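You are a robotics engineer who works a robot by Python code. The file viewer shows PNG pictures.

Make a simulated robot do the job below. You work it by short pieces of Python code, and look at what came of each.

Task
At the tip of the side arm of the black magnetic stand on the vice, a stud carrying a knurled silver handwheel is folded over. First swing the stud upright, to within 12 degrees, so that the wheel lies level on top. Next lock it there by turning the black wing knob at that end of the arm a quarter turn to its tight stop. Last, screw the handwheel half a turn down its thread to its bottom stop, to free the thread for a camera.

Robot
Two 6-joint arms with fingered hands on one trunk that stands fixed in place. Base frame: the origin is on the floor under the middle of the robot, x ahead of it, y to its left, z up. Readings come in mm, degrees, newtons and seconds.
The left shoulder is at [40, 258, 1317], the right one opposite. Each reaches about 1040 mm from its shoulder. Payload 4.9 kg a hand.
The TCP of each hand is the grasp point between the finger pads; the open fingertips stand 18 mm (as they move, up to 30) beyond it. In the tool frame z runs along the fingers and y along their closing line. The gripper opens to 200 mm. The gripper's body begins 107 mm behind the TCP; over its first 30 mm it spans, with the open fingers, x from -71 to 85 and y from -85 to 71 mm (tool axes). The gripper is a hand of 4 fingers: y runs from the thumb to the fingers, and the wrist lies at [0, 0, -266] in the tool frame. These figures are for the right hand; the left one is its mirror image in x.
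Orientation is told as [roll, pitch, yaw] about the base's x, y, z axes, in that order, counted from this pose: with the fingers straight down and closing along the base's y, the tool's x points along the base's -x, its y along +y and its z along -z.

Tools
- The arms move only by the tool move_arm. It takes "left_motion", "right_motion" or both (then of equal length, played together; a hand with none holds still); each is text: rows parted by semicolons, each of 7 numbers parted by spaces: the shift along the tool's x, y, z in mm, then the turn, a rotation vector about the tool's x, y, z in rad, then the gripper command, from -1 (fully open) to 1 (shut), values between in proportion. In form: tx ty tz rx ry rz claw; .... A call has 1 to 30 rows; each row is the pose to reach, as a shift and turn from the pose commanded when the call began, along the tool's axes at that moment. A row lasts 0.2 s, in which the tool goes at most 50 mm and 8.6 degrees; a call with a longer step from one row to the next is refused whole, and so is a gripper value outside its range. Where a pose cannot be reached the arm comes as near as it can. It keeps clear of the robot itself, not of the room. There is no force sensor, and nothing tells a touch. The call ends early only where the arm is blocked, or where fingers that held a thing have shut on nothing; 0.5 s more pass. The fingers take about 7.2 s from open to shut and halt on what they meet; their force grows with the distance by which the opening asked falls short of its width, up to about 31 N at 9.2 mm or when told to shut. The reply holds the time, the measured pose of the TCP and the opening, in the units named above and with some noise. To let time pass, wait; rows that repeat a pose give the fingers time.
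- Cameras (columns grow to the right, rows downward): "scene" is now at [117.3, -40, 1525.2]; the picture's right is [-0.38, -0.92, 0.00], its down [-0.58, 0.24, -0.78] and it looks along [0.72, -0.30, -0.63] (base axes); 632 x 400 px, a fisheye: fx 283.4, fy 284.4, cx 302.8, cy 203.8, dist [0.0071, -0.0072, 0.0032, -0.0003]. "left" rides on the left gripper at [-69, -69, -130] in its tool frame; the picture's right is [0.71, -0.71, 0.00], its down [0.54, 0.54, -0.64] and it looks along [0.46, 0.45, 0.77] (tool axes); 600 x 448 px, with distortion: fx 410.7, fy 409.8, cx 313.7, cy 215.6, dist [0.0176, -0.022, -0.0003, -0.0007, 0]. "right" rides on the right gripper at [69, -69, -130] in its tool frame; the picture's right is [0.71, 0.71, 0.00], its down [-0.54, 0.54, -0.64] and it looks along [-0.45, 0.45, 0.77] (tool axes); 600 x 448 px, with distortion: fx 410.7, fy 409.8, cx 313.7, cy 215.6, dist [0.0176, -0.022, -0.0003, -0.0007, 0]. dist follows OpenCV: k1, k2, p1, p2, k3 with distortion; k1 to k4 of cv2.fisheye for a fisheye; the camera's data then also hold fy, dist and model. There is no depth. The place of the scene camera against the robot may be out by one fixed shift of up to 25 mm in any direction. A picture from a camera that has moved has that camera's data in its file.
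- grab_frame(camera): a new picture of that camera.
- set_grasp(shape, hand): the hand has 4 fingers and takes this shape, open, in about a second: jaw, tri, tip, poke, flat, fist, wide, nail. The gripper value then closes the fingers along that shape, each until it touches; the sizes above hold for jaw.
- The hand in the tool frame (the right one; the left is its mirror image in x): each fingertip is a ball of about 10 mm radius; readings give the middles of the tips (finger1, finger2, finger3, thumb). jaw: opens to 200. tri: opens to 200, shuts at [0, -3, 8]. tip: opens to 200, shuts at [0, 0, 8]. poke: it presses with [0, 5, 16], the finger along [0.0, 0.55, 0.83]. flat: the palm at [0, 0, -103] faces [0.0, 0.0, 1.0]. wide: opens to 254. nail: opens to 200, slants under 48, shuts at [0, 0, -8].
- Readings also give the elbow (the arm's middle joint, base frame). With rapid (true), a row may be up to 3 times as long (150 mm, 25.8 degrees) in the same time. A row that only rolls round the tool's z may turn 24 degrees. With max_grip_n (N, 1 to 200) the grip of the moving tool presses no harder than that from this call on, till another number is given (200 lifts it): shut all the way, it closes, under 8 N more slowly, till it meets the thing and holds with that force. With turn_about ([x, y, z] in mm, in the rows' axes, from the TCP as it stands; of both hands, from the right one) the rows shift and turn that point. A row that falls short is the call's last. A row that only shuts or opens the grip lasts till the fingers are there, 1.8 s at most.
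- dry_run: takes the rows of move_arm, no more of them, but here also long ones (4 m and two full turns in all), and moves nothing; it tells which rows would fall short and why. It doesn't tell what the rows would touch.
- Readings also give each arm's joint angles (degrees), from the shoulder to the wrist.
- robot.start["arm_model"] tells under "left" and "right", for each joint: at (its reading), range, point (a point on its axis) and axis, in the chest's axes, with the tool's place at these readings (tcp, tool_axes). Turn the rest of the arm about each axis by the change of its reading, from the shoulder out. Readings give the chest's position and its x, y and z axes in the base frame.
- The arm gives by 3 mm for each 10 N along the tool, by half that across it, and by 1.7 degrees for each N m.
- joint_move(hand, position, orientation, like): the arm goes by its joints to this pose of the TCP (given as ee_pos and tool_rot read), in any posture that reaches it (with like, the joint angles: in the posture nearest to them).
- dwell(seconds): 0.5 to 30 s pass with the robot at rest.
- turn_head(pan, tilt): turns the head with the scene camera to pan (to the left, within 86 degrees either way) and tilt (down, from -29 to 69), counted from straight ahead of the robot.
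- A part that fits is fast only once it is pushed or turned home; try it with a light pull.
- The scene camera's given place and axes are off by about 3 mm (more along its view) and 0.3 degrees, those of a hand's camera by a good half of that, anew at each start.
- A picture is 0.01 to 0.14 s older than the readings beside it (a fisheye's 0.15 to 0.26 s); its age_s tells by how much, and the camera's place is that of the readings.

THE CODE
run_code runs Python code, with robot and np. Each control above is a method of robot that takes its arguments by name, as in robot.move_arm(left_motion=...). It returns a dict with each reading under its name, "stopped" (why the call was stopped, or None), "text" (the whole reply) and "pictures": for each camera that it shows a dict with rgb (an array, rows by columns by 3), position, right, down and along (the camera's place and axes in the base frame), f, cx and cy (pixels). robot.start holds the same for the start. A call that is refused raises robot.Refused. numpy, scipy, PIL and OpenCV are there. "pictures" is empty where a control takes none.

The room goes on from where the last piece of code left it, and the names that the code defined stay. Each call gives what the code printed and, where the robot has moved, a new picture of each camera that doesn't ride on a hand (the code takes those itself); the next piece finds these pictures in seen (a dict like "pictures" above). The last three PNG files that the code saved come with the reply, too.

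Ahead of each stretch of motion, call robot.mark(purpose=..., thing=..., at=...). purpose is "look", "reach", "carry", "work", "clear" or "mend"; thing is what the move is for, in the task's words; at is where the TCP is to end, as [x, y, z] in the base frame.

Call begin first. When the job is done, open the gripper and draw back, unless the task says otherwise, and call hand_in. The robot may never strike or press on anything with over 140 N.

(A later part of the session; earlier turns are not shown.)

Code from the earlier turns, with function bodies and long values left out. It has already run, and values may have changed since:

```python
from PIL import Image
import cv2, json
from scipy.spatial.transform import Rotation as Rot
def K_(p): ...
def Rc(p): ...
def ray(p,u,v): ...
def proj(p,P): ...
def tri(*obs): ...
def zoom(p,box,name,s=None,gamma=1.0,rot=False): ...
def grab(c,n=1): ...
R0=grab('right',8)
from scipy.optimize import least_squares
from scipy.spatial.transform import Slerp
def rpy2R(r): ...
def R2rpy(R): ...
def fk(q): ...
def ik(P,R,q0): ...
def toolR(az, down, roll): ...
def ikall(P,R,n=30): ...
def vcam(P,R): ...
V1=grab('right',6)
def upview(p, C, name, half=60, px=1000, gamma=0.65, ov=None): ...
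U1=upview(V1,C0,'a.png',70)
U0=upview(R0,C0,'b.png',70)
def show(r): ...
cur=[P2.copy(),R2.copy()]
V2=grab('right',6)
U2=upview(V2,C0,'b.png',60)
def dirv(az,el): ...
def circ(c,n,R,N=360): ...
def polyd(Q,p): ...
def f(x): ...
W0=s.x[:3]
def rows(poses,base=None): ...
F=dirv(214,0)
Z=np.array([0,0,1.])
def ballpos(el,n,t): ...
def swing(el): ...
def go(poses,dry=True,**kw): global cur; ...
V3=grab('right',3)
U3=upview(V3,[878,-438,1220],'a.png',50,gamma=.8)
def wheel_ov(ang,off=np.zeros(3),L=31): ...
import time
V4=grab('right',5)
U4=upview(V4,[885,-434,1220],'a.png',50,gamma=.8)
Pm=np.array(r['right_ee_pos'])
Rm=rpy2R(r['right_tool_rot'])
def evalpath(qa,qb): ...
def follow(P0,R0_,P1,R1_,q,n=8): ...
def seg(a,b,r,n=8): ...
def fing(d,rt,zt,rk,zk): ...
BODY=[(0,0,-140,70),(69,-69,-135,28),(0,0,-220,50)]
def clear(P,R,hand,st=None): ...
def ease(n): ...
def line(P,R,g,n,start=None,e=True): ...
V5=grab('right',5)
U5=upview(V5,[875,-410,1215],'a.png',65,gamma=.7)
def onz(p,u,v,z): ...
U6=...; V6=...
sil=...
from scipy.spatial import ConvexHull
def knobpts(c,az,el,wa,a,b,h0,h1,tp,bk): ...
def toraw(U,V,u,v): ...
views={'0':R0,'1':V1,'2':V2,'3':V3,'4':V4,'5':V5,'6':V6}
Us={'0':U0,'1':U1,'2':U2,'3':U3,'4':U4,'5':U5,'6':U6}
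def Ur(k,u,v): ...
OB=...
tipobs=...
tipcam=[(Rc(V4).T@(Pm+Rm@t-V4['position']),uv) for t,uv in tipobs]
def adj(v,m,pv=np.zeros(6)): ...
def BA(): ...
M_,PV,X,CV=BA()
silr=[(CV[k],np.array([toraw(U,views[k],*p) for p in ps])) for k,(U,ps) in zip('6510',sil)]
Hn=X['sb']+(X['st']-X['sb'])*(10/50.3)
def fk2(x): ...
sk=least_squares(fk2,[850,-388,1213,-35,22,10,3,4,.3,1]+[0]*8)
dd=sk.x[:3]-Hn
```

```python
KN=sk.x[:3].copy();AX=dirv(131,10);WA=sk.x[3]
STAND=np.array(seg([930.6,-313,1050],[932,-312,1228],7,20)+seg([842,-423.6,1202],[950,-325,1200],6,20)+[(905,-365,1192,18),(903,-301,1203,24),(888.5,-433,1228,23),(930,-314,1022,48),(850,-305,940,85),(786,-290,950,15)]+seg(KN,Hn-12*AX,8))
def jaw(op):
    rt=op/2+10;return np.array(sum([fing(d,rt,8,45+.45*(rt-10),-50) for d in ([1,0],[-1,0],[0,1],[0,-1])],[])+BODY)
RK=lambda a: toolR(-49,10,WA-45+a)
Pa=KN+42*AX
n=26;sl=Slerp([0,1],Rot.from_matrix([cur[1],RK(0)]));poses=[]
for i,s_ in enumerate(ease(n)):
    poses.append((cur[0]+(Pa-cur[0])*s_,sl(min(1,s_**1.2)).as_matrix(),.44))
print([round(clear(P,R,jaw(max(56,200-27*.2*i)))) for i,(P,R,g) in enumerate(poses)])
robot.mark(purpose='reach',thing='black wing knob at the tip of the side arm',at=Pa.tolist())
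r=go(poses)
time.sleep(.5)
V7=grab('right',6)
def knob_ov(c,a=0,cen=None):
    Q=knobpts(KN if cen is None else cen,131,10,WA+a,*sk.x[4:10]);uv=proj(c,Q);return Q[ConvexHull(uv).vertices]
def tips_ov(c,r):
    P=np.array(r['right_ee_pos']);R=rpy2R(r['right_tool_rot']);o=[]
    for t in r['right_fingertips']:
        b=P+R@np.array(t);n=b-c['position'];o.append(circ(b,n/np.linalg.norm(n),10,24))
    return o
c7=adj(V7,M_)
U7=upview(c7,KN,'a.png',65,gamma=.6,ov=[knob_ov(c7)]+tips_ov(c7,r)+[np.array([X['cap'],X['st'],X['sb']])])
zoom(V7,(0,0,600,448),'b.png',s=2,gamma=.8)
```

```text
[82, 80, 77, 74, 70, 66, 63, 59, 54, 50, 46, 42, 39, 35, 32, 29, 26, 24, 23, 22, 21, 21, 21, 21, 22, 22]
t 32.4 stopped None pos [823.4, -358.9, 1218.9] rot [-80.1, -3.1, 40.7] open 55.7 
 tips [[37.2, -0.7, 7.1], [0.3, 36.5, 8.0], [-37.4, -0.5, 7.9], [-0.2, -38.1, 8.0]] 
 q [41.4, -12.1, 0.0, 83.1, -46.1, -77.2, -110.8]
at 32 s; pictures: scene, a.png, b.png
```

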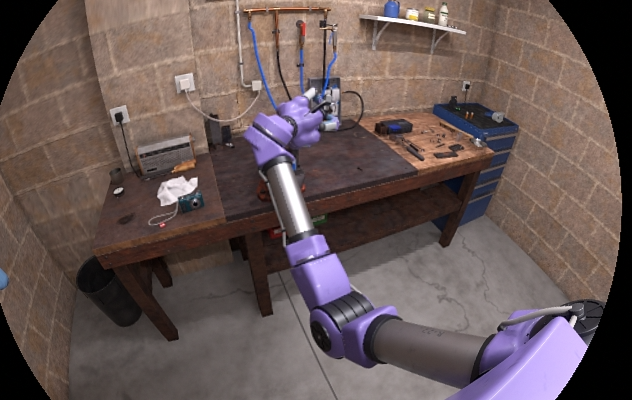

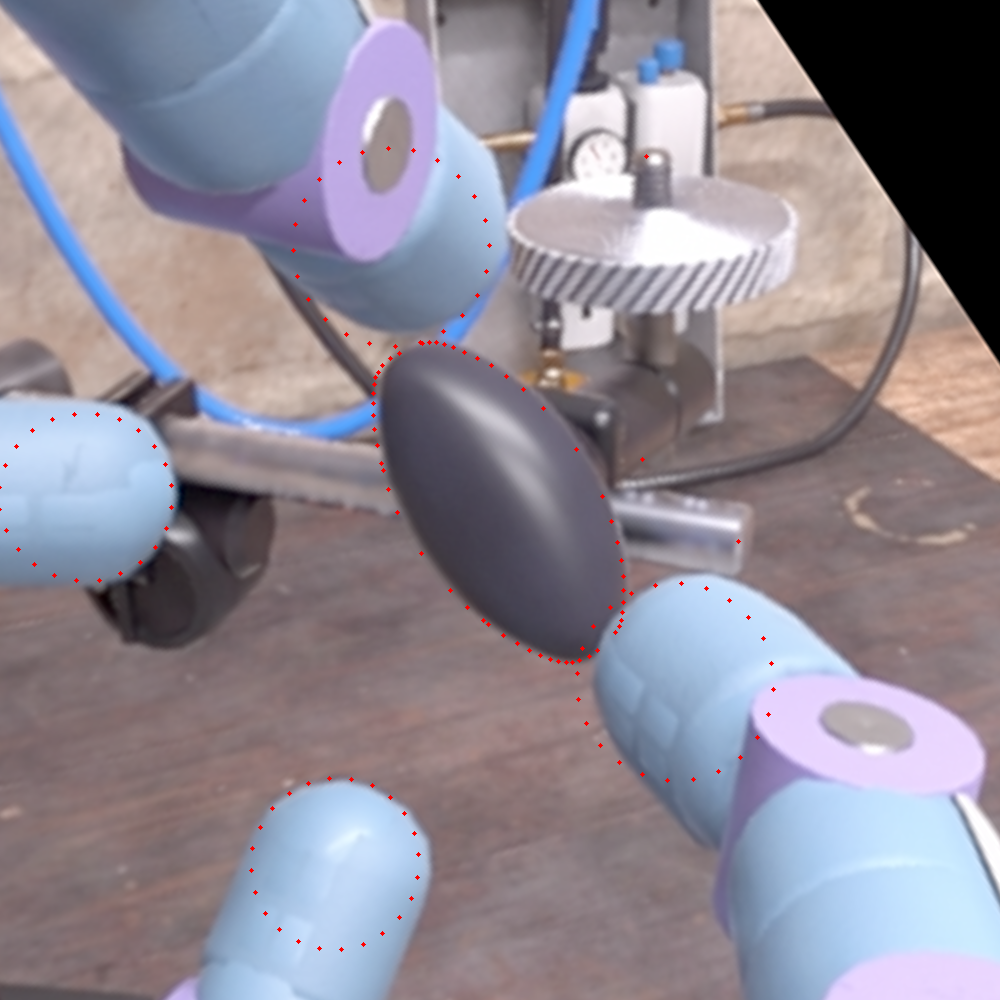

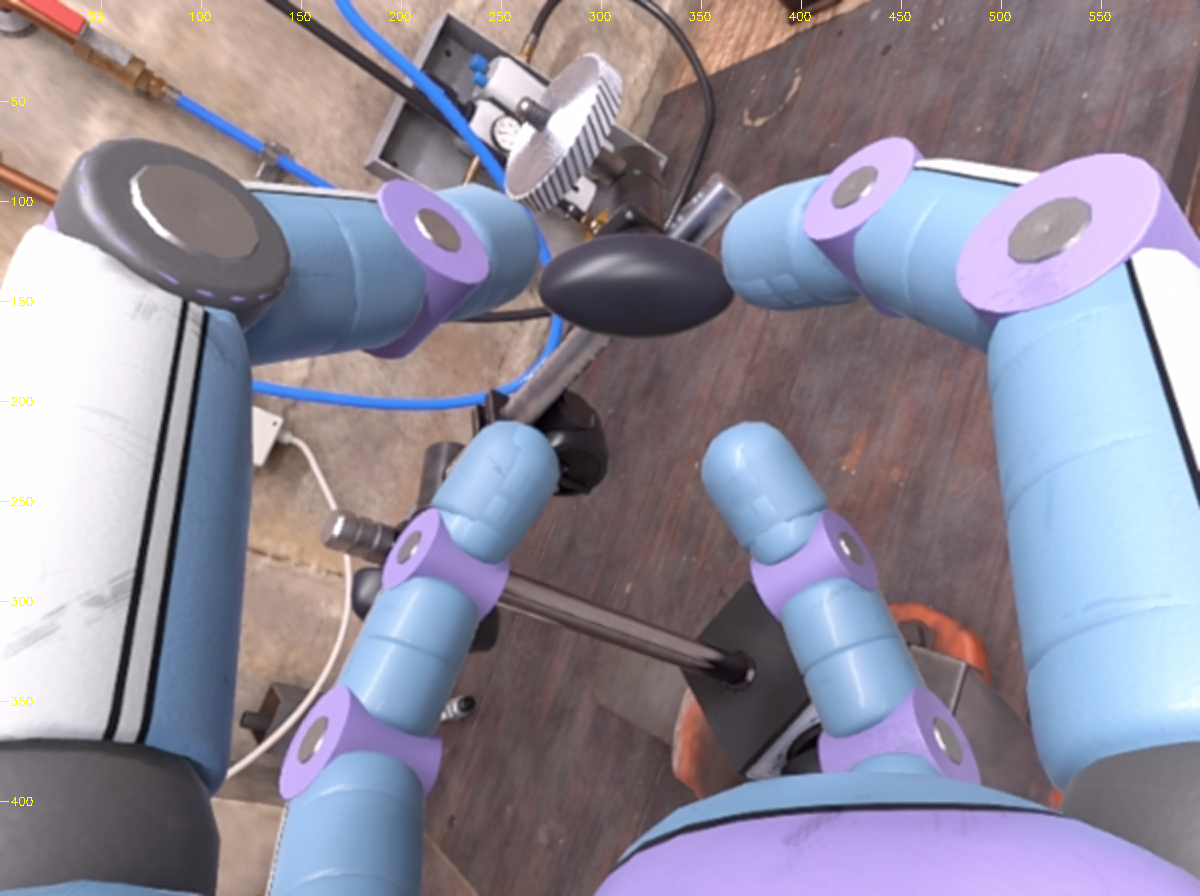

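```python
Pg=KN+7.5*AX+np.array([-.5,-.5,0])
robot.mark(purpose='reach',thing='black wing knob at the tip of the side arm',at=Pg.tolist())
poses=line(Pg,RK(0),.5,6)+[(Pg,RK(0),1.0)]
r=go(poses,max_grip_n=14)
time.sleep(.5)
V8=grab('right',5);c8=adj(V8,M_)
U8=upview(c8,KN,'a.png',65,gamma=.6,ov=[knob_ov(c8)]+tips_ov(c8,r)+[np.array([X['cap'],X['st'],X['sb']])])
zoom(V8,(0,0,600,448),'b.png',s=2,gamma=.8)
```

```text
t 35.4 stopped None pos [844.2, -385.0, 1212.4] rot [-80.1, -3.1, 40.7] open 26.0 
 tips [[22.6, -0.7, 7.8], [-1.6, 22.2, 7.3], [-20.7, 1.0, 9.2], [-0.1, -22.2, 7.4]] 
 q [43.7, -8.2, 0.0, 78.6, -43.6, -75.7, -109.1]
at 35 s; pictures: scene, a.png, b.png
```

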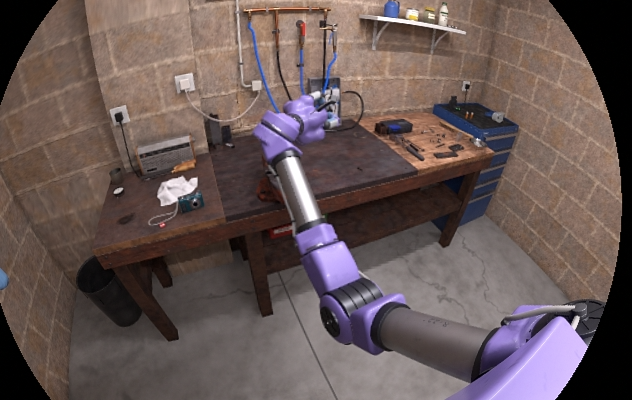

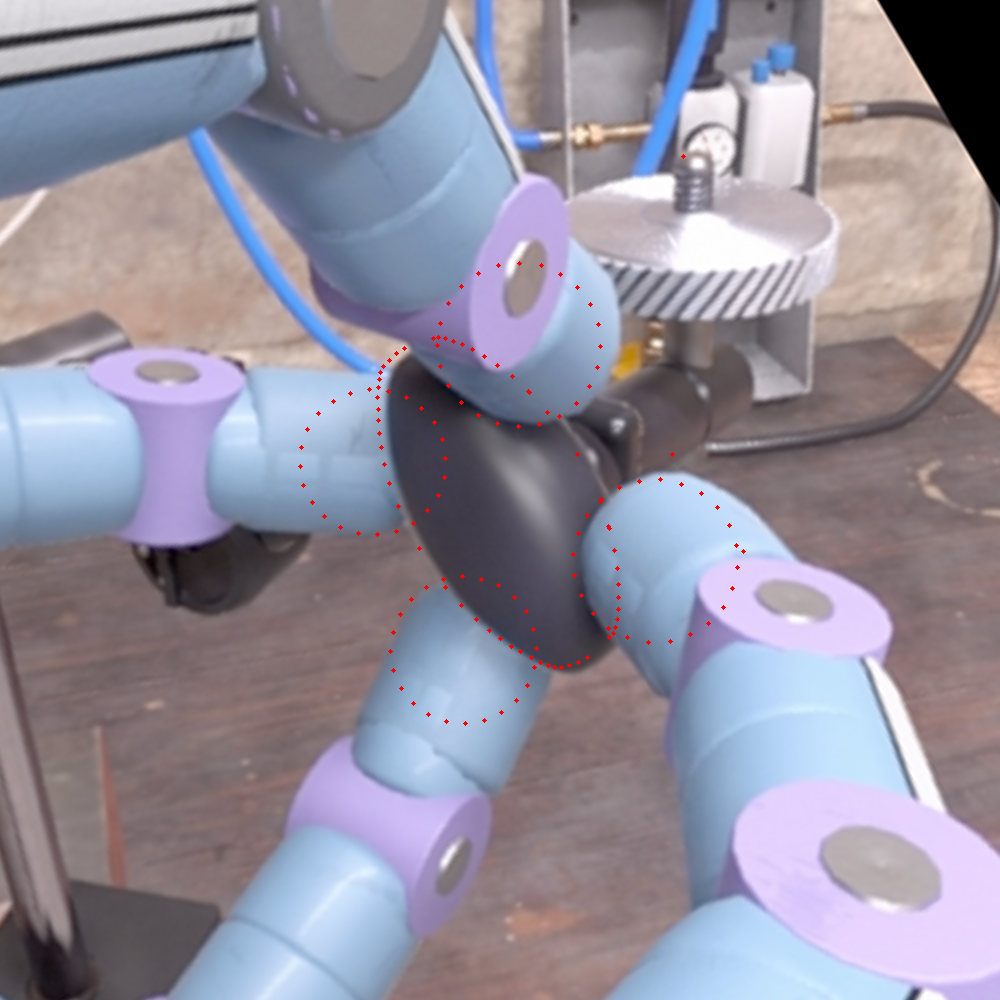

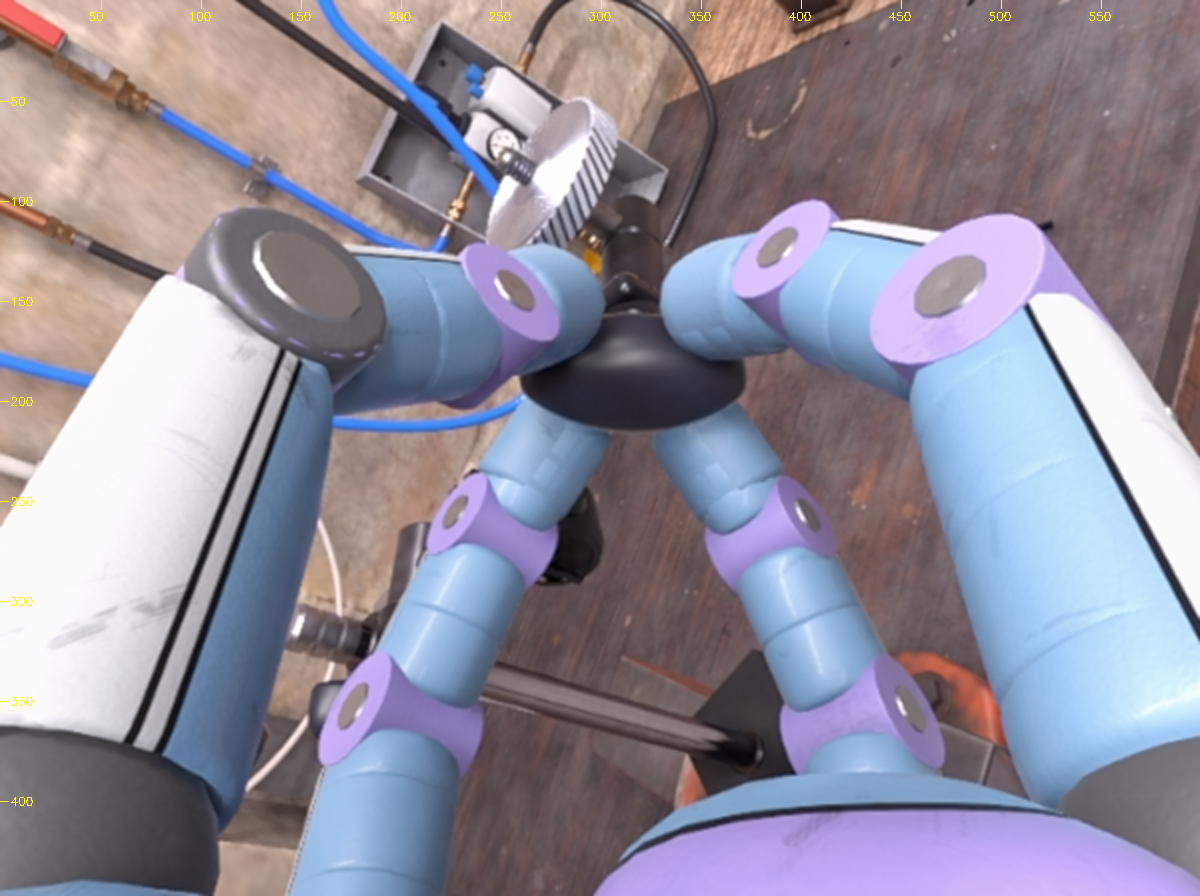

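```python
robot.mark(purpose='work',thing='black wing knob: a quarter turn to its tight stop',at=Pg.tolist())
r=go([(Pg,RK(a),1.0) for a in [4,10,16,22,27]])
def kcheck(a,n='a.png'):
    time.sleep(.5);V=grab('right',5);c=adj(V,M_)
    upview(c,KN,n,65,gamma=.6,ov=[knob_ov(c,a)]+[np.array([X['cap'],X['st'],X['sb']])])
    zoom(V,(215,90,415,260),'b.png',s=5,gamma=.7);return V
V9=kcheck(27)
```

```text
t 36.9 stopped None pos [844.2, -384.9, 1212.6] rot [-78.7, -29.0, 35.1] open 26.0 
 tips [[22.4, -1.3, 8.6], [0.2, 21.3, 6.7], [-21.4, 2.0, 7.6], [-0.3, -21.1, 7.3]] 
 q [44.0, -8.3, 0.0, 78.2, -44.0, -76.1, -82.1]
at 37 s; pictures: scene, a.png, b.png
```

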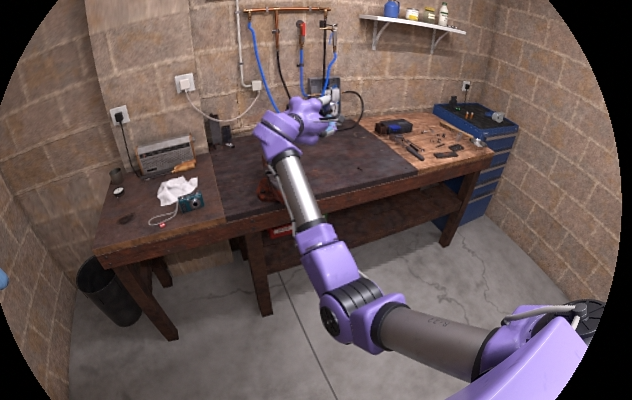

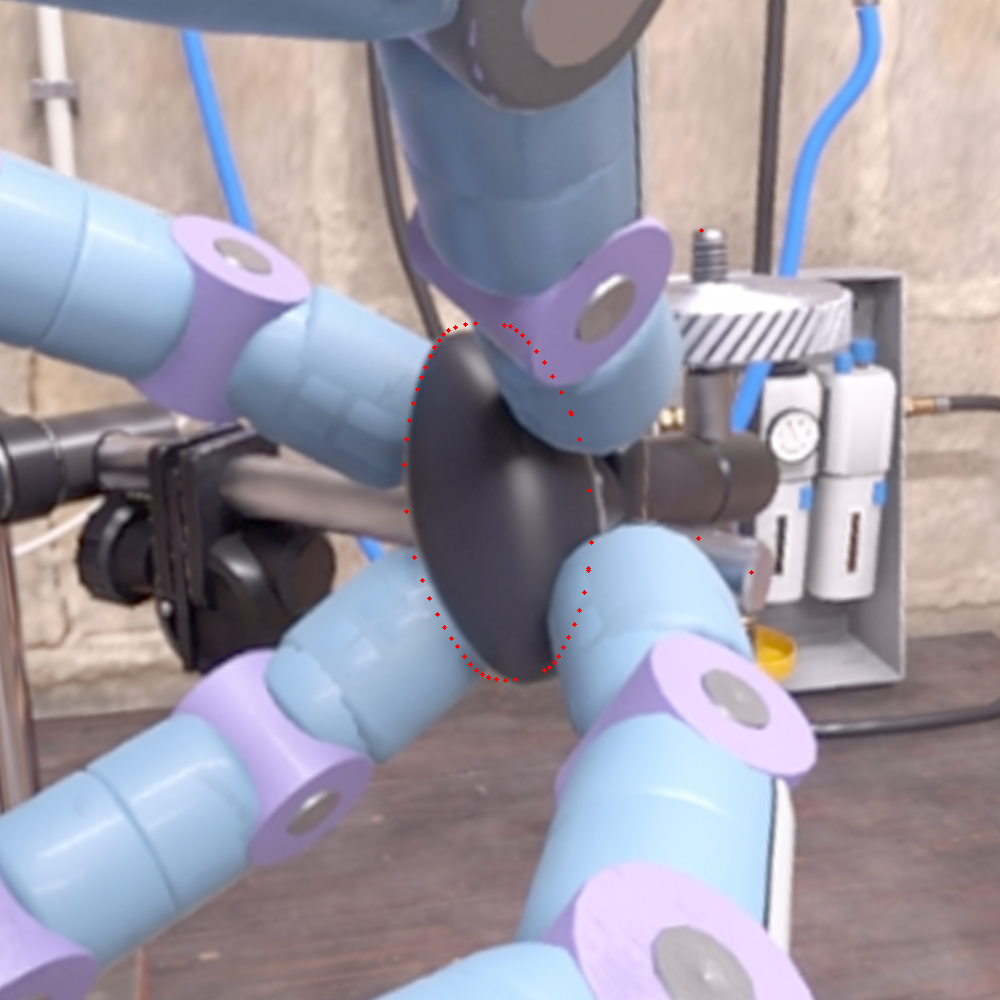

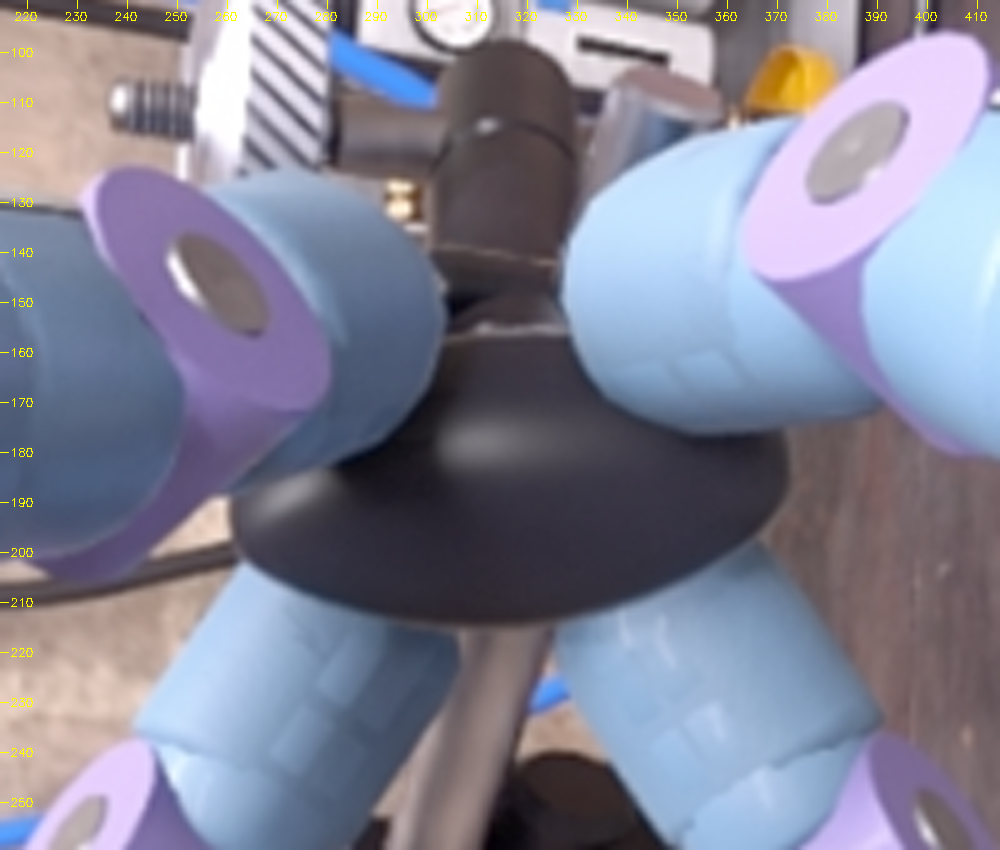

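```python
r=go([(Pg,RK(a),1.0) for a in [32,39,46,53,60,67,74,80,85,89,92]])
V10=kcheck(90)
def kang(V,a0):
    # wing angle from the dark outline between the fingers
    c=adj(V,M_);g=cv2.GaussianBlur(V['rgb'].astype(np.float32),(0,0),.7)[...,2]
    E=[]
    for x in list(range(266,296,2))+list(range(338,368,2)):
        col=g[190:225,x];lo_=col[:4].mean();hi_=col.max()
        if hi_-lo_<40: continue
        t=(lo_+hi_)/2;i=np.argmax(col>t);E.append((x,190+i-1+(t-col[i-1])/(col[i]-col[i-1])))
    for y in range(186,196,2):
        for xs in (np.arange(272,250,-1),np.arange(362,384)):
            row=g[y,xs];d=np.diff(row);i=np.argmax(d)
            if d[i]>6:E.append(((xs[i]+xs[i+1])/2,y))
    E=np.array(E)
    def f(x):
        uv=proj(c,knobpts(KN,131,10,WA+x[0],*sk.x[4:10]))+x[1:3];q=ConvexHull(uv).equations
        return np.r_[(E@q[:,:2].T+q[:,2]).max(1)-x[3],(x[1]-3)*1.0,x[3]]
    return least_squares(f,[a0,0,0,0],loss='soft_l1').x
print(kang(V8,0),kang(V9,27),kang(V10,90))
```

```text
t 39.5 stopped None pos [843.8, -385.2, 1212.4] rot [26.2, -78.9, -75.6] open 25.7 
 tips [[22.1, -0.5, 8.1], [-1.2, 21.1, 7.2], [-22.0, 1.6, 8.3], [0.7, -21.5, 8.2]] 
 q [43.8, -8.2, 0.0, 78.5, -43.6, -76.0, -17.1]
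[ 2.563  2.824 -0.825  0.549] [21.897  1.442 -0.285 -0.337] [98.509 -3.557 -3.656  0.946]
at 39 s; pictures: scene, a.png, b.png
```

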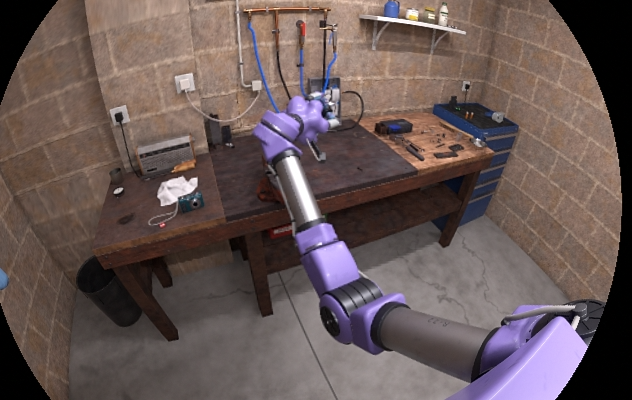

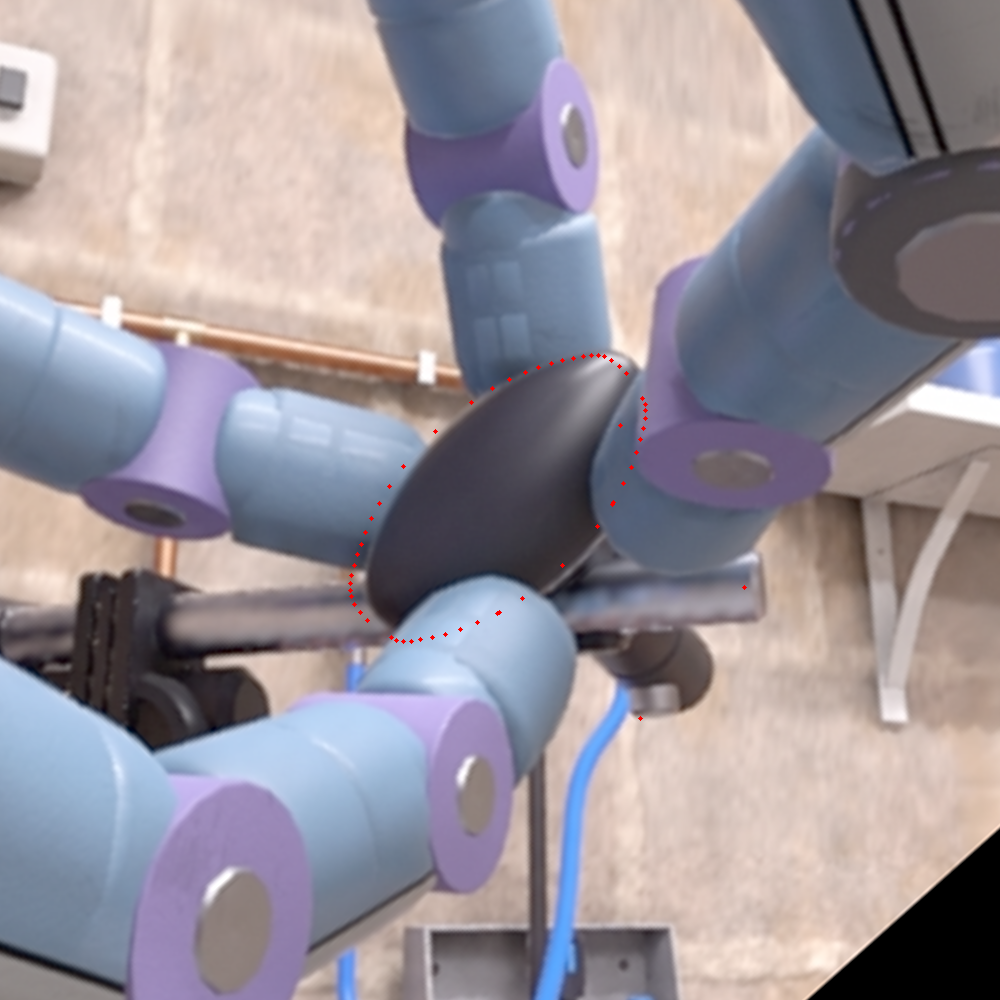

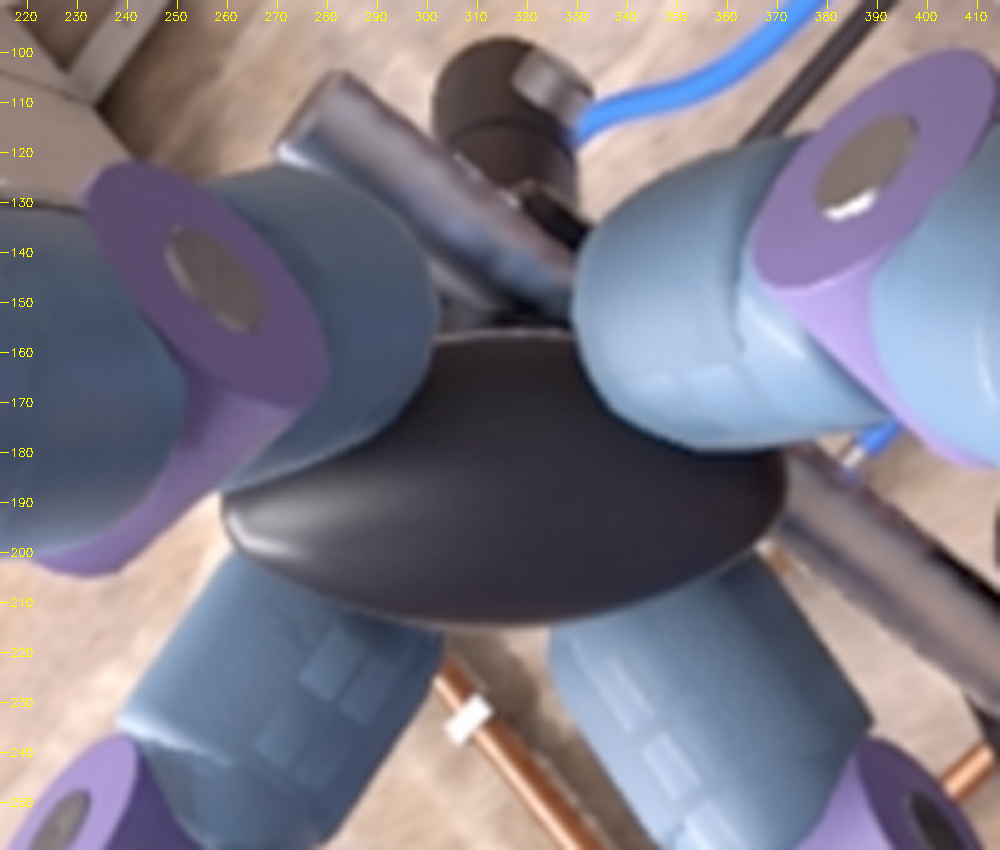

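```python
r=go([(Pg,RK(a),1.0) for a in [94.5,97,99.5,102]])
V11=kcheck(90)
def crop(V,box,s=4,gamma=.7):
    x0,y0,x1,y1=box;return cv2.resize((255*(np.clip(V['rgb'][y0:y1,x0:x1],0,255)/255.)**gamma).astype(np.uint8),None,fx=s,fy=s,interpolation=cv2.INTER_CUBIC)
ims=[crop(V,(245,145,390,230),5).copy() for V in (V8,V9,V10,V11)]
for a in ims: cv2.line(a,(0,225),(725,225),(255,255,0),1)
Image.fromarray(np.vstack([np.hstack(ims[:2]),np.hstack(ims[2:])])).save('c.png')
```

```text
t 40.6 stopped None pos [844.6, -387.0, 1214.4] rot [54.5, -72.7, -105.0] open 25.7 
 tips [[22.9, -1.6, 8.8], [1.4, 20.0, 6.9], [-20.7, 2.4, 8.3], [0.2, -20.9, 7.0]] 
 q [44.0, -8.3, 0.0, 78.3, -43.8, -76.3, -7.5]
at 41 s; pictures: scene, a.png, b.png, c.png
```

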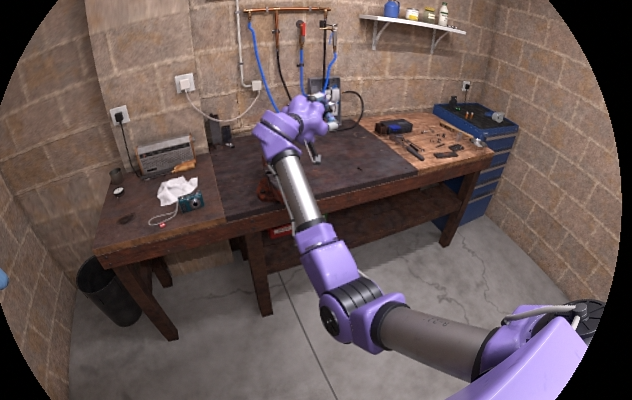

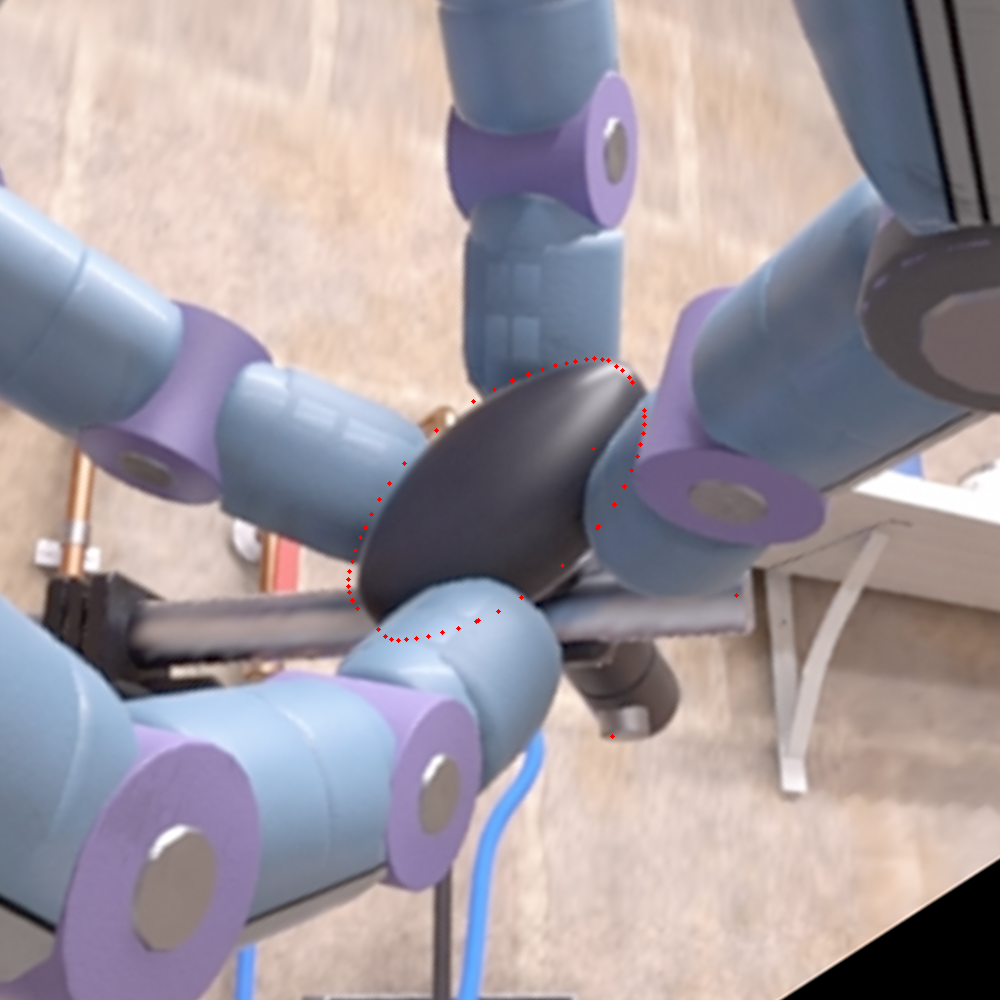

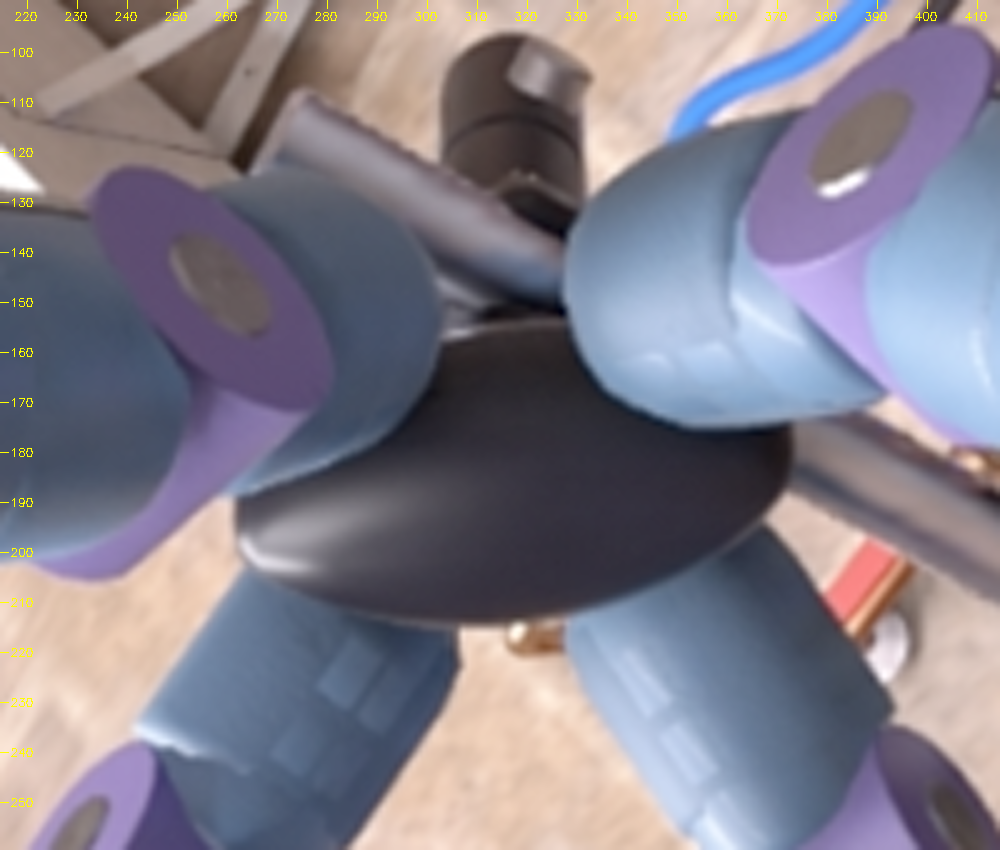

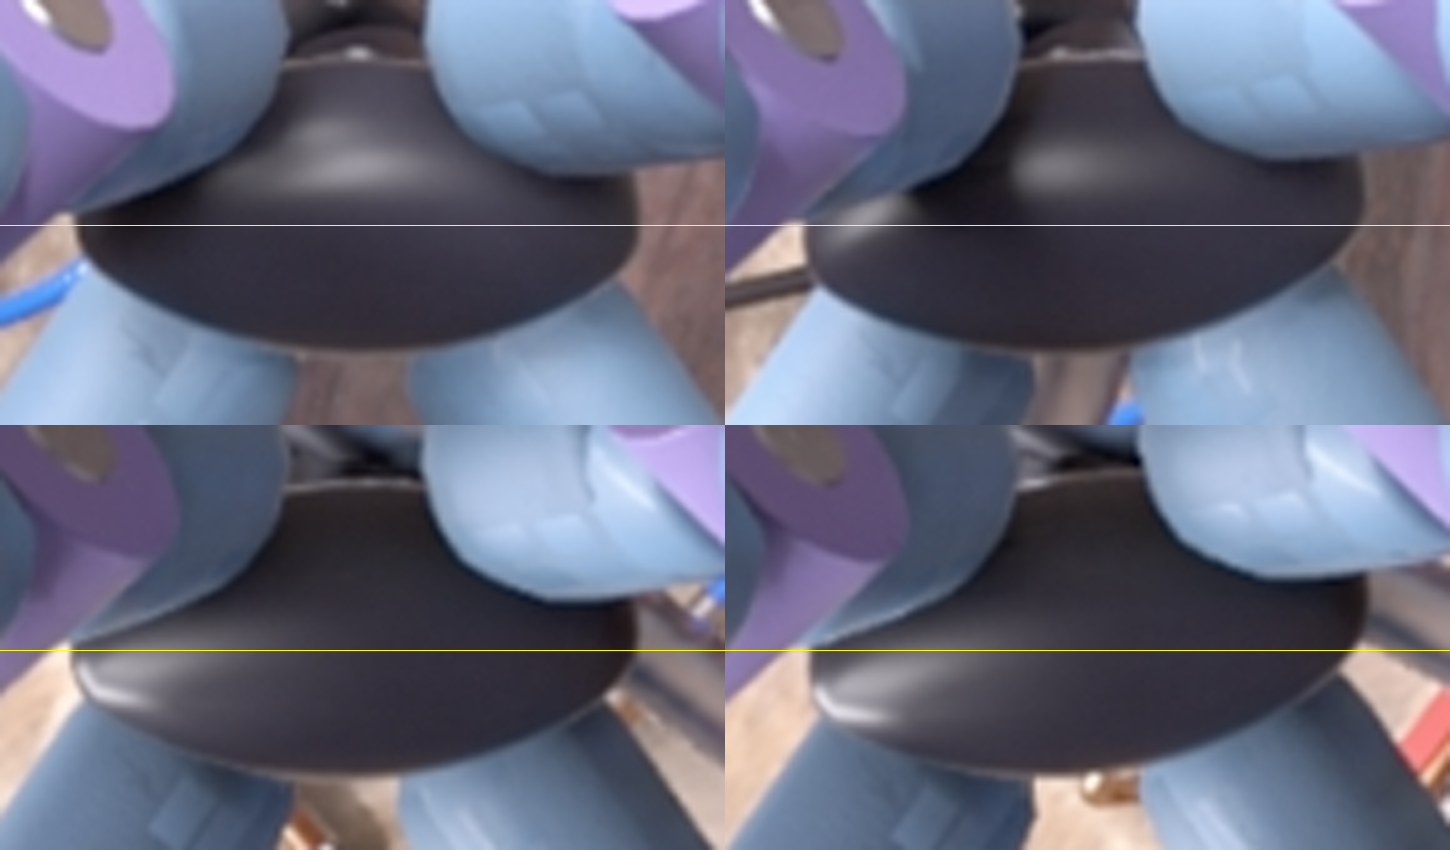

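```python
r=go([(Pg,RK(a),1.0) for a in [104,106,108]])
V12=kcheck(90)
from scipy.ndimage import map_coordinates
def kedge(V):
    g=V['rgb'].astype(np.float32).mean(2);g=cv2.GaussianBlur(g,(0,0),.6);E=[]
    for th in list(range(-6,184,4))+list(range(254,290,4)):
        t=np.radians(th);rr=np.linspace(.72,1.28,113)
        x=316.5+55.5*np.cos(t)*rr;y=186.5+29*np.sin(t)*rr
        p=map_coordinates(g,[y,x],order=1);d=np.gradient(np.log(p+10));i=np.argmax(d)
        E.append((x[i],y[i]))
    return np.array(E)
def kang(V,a0):
    c=adj(V,M_);E=kedge(V)
    def f(x):
        uv=proj(c,knobpts(KN,131,10,WA+x[0],*sk.x[4:10]))+x[1:3];q=ConvexHull(uv).equations
        return (E@q[:,:2].T+q[:,2]).max(1)-x[3]
    s=least_squares(f,[a0,0,0,0],loss='cauchy',f_scale=.7);return s.x.round(1),round(np.median(np.abs(s.fun)),2)
for V,a in [(V8,0),(V9,25),(V10,90),(V11,93),(V12,95)]: print(kang(V,a))
```

```text
t 41.4 stopped None pos [844.6, -386.9, 1214.1] rot [62.9, -67.9, -113.7] open 25.3 
 tips [[23.2, -4.5, 7.8], [1.4, 20.0, 6.9], [-20.6, 3.9, 8.1], [-0.2, -20.3, 7.4]] 
 q [43.9, -8.3, 0.0, 78.4, -43.9, -76.0, -2.1]
(array([ 0.7,  2.6, -1.8, -0.1]), np.float64(0.24))
(array([19.8,  1.5, -1.7, -0.4]), np.float64(0.26))
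(array([89.1, -4.3, -2. , -0.3]), np.float64(0.51))
(array([90.6, -2.6, -1.9, -0.5]), np.float64(0.46))
(array([92. , -1.1, -1.7, -0.4]), np.float64(0.54))
at 41 s; pictures: scene, a.png, b.png
```

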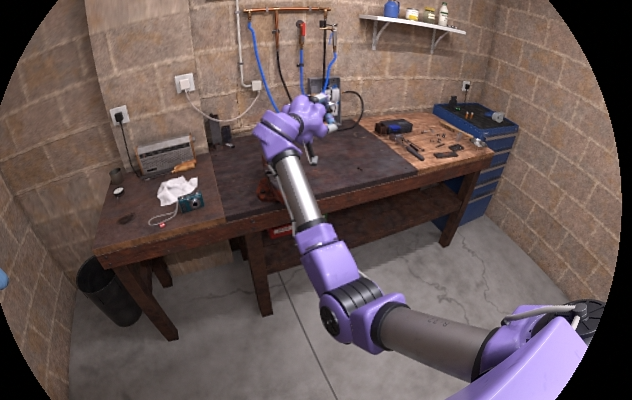

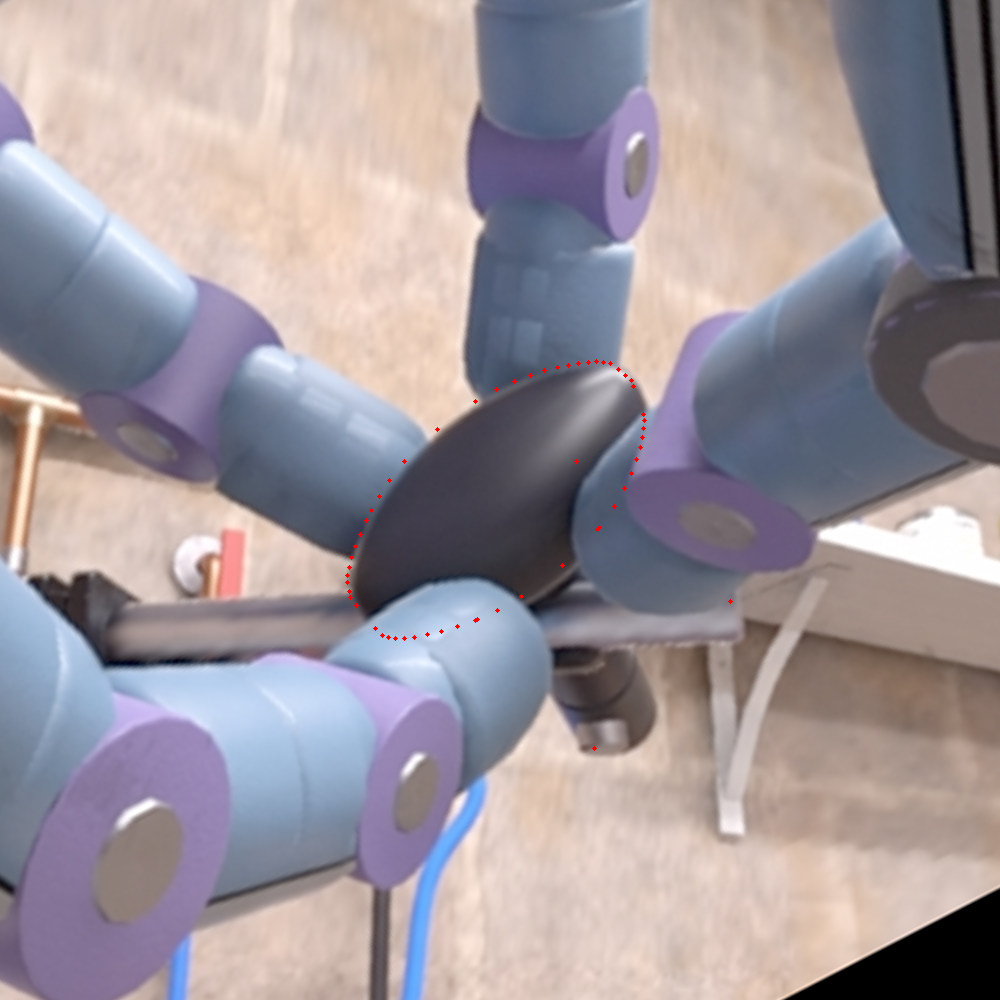

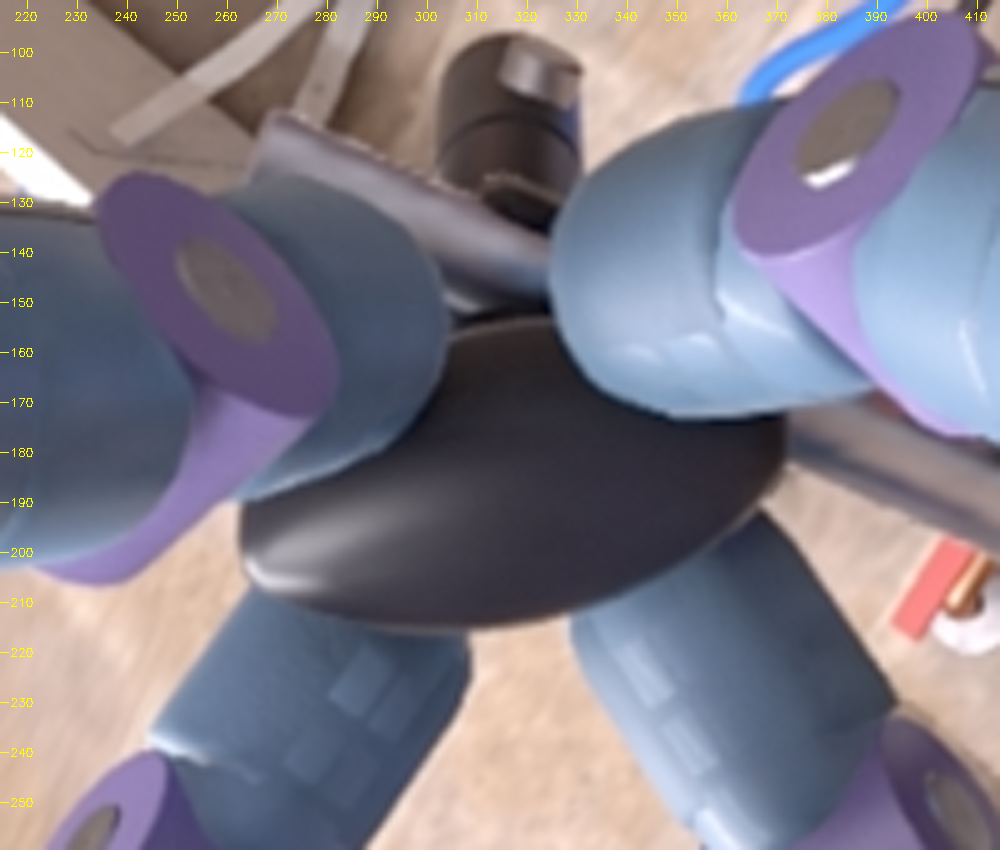

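```python
cT=adj(vcam(np.zeros(3),np.eye(3)),M_)
def onpl(u,v,ax,val):
    o,d=ray(cT,u,v);return (o+d*(val-o[ax])/d[ax]).round(1)
for w in [9,11]:
    print(w,'thumb',onpl(218.5,114,0,w),onpl(97,106,0,w+1),'f1',onpl(427,92,1,-w),onpl(524,115,1,-w-1),'f2',onpl(425,274,0,w),onpl(473,371,0,w+1),'f3',onpl(204,274,1,-w),onpl(156,370,1,-w-1))
WC=np.array([888.5,-433.4,1228.3])
q=np.array(r['right_joint angles'])
for dn in [35,40,45]:
    for az in [20,12,-55,-60,-65]:
        R=toolR(az,dn,0);print(dn,az,*ik(WC-8*R[:,2],R,[60,10,0,60,40,-100,-50]))
```

```text
9 thumb [  9.  -51.7 -13.6] [ 10.  -76.8 -47.9] f1 [57.7 -9.  -6.9] [ 73.7 -10.  -47.4] f2 [ 9.  58.5 -8.8] [ 10.   74.2 -48.5] f3 [-61.2  -9.   -7.4] [-77.  -10.  -47.2]
11 thumb [ 11.  -52.4 -17.4] [ 12.  -76.7 -50.6] f1 [ 58.1 -11.  -10.9] [ 73.6 -12.  -50.1] f2 [ 11.   54.3 -12.8] [ 12.   69.4 -51.2] f3 [-56.9 -11.  -11.3] [-72.2 -12.  -50. ]
35 20 [ 60.3  25.9   0.   63.9  70.7 -92.4 -90. ] 0.0
35 12 [ 57.7  24.2   0.   69.6  62.1 -91.1 -80.9] 0.0
35 -55 [  68.9   -0.7    0.    51.4  -12.  -100.7  -13.1] 0.0
35 -60 [  72.7   -1.6    0.    43.9  -15.1 -101.8   -6.3] 0.0
35 -65 [  77.9   -2.2    0.    33.4  -17.8 -102.4    1.3] 0.0
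40 20 [ 64.5  24.2   0.   59.5  68.7 -98.3 -88. ] 0.0
40 12 [ 61.9  22.6   0.   65.2  61.2 -97.4 -79.1] 0.0
40 -55 [  72.6    0.3    0.    46.9   -6.1 -104.1  -11.9] 0.0
40 -60 [  76.6   -0.5    0.    39.    -9.2 -104.4   -5.3] 0.0
40 -65 [  82.6   -1.1    0.    27.   -12.4 -103.4    2. ] 0.0
45 20 [  69.1   22.4    0.    54.1   66.3 -103.4  -86.6] 0.0
45 12 [  66.4   21.     0.    59.7   59.9 -102.8  -77.8] 0.0
45 -55 [  76.9    1.4    0.    41.1   -0.6 -106.5  -10.7] 0.0
45 -60 [  81.3    0.6    0.    32.2   -4.  -105.7   -4.4] 0.0
45 -65 [ 92.8  -0.    0.    9.7 -10.2 -98.5   3.5] 0.0
at 41 s; pictures: none, as the robot has not moved
```

```python
def fing2(d,op):
    d=np.array(d+[0.]);rt=op/2+10
    if op>250: J=[(146,-13),(132,-36),(104,-66),(50,-120)]
    else:
        k=(op-56)/144;J=[(rt,8),(56+k*57,-11-k*8),(73+k*25,-50-k*8),(50,-120)]
    return sum([seg(d*a[0]+[0,0,a[1]],d*b[0]+[0,0,b[1]],rr,7) for a,b,rr in zip(J,J[1:],(11,12.5,14))],[])
def jaw(op): return np.array(sum([fing2(d,op) for d in ([1,0],[-1,0],[0,1],[0,-1])],[])+BODY)
def tiph(op): return np.array(fing2([0,1],op)+fing2([0,-1],op)+fing2([1,0],280)+fing2([-1,0],280)+BODY)
KP=np.c_[knobpts(KN,131,10,WA+91,*sk.x[4:10]),np.zeros(672)]
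WP=np.c_[np.r_[circ(WC+4*Z,Z,22.4,40),circ(WC-4*Z,Z,22.4,40),[WC+14*Z]],np.zeros(81)]
REST=np.r_[KP,np.array(seg([930.6,-313,1050],[932,-312,1228],7,30)+seg([842,-423.6,1202],[950,-325,1200],6,30)+[(905,-365,1192,18),(903,-301,1203,24),(930,-314,1022,48),(850,-305,940,85),(786,-290,950,15)]+seg(KN,Hn-12*AX,7.5,20)+[(*(KN-20*AX+6*F+4*Z),5),(*(KN-20*AX-6*F+4*Z),5)])]
ALL=np.r_[REST,WP]
DN=38
def wpose(az,back=0):
    R=toolR(az,DN,0);return WC-(8+back)*R[:,2],R
print([(az,round(clear(*wpose(az),tiph(45),REST),1),round(clear(*wpose(az),tiph(60),REST),1)) for az in [30,25,20,15,10,0,-20,-40,-50,-60]])
p1=(Pg,RK(108),.48)
p2=line(KN+45*AX,RK(104),.48,4)
Pw,Rw=wpose(8,75)
a0,a1,a2=p2[-1][0],np.array([785,-372,1268.]),Pw
sl=Slerp([0,1],Rot.from_matrix([p2[-1][1],Rw]))
p3=[((1-s_)**2*a0+2*s_*(1-s_)*a1+s_**2*a2,sl(min(1,s_)).as_matrix(),.48) for s_ in ease(13)]
cl=[round(clear(P,R,jaw(52),ALL)) for P,R,g in p2+p3];print(cl,clear(Pw,Rw,tiph(200),ALL))
assert min(cl[3:])>15 and clear(Pw,Rw,tiph(200),ALL)>25
robot.mark(purpose='clear',thing='black wing knob',at=(KN+45*AX).tolist())
r=go([p1]+p2)
V13=grab('right',4);c13=adj(V13,M_)
U13=upview(c13,KN,'c.png',65,gamma=.6,ov=[knob_ov(c13,90)])
robot.mark(purpose='reach',thing='knurled silver handwheel',at=Pw.tolist())
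r=go(p3)
r=robot.set_grasp(shape='tip',hand='right');show(r)
time.sleep(.5)
V14=grab('right',6);c14=adj(V14,M_)
def w_ov(): return [circ(WC+3.8*Z,Z,22.4,48),circ(WC-3.8*Z,Z,22.4,48),np.array([X['cap'],X['st'],X['sb']])]
U14=upview(c14,WC+15*AX-10*Z,'a.png',60,gamma=.7,ov=w_ov()+[knob_ov(c14,90)])
zoom(V14,(0,0,600,448),'b.png',s=2,gamma=.8)
```

```text
[(30, np.float64(0.2), np.float64(-0.7)), (25, np.float64(1.6), np.float64(1.3)), (20, np.float64(2.8), np.float64(2.9)), (15, np.float64(4.4), np.float64(4.8)), (10, np.float64(6.2), np.float64(7.1)), (0, np.float64(10.3), np.float64(11.5)), (-20, np.float64(17.9), np.float64(16.5)), (-40, np.float64(21.3), np.float64(20.6)), (-50, np.float64(22.6), np.float64(24.5)), (-60, np.float64(21.4), np.float64(24.4))]
[6, 11, 19, 25, 25, 26, 27, 28, 28, 28, 27, 26, 27, 29, 34, 36, 37] 69.1824746291751
t 43.8 stopped None pos [820.3, -360.2, 1220.2] rot [58.1, -70.5, -108.6] open 54.6 
 tips [[35.9, -0.5, 8.0], [-0.1, 35.8, 7.7], [-36.3, -0.2, 8.0], [0.0, -36.5, 8.0]] 
 q [41.3, -12.4, 0.0, 83.6, -45.9, -77.7, -7.4]
t 46.8 stopped None pos [823.0, -442.2, 1279.2] rot [-0.1, -52.1, 8.2] open 54.7 
 tips [[35.9, -0.5, 8.0], [0.4, 36.6, 8.0], [-36.3, -0.2, 8.0], [0.0, -36.5, 8.0]] 
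 q [56.6, 27.4, 0.0, 81.6, 67.3, -106.4, -65.4]
t 47.7 stopped None pos [823.1, -442.1, 1279.5] rot [-0.2, -52.2, 7.9] open 195.0 
 tips [[134.9, 0.3, -3.6], [0.2, 109.9, 8.7], [-142.3, -0.3, -9.9], [-0.4, -109.5, 8.5]] 
 q [56.6, 27.4, 0.0, 81.7, 67.1, -106.3, -65.3]
at 48 s; pictures: scene, c.png, a.png, b.png
```

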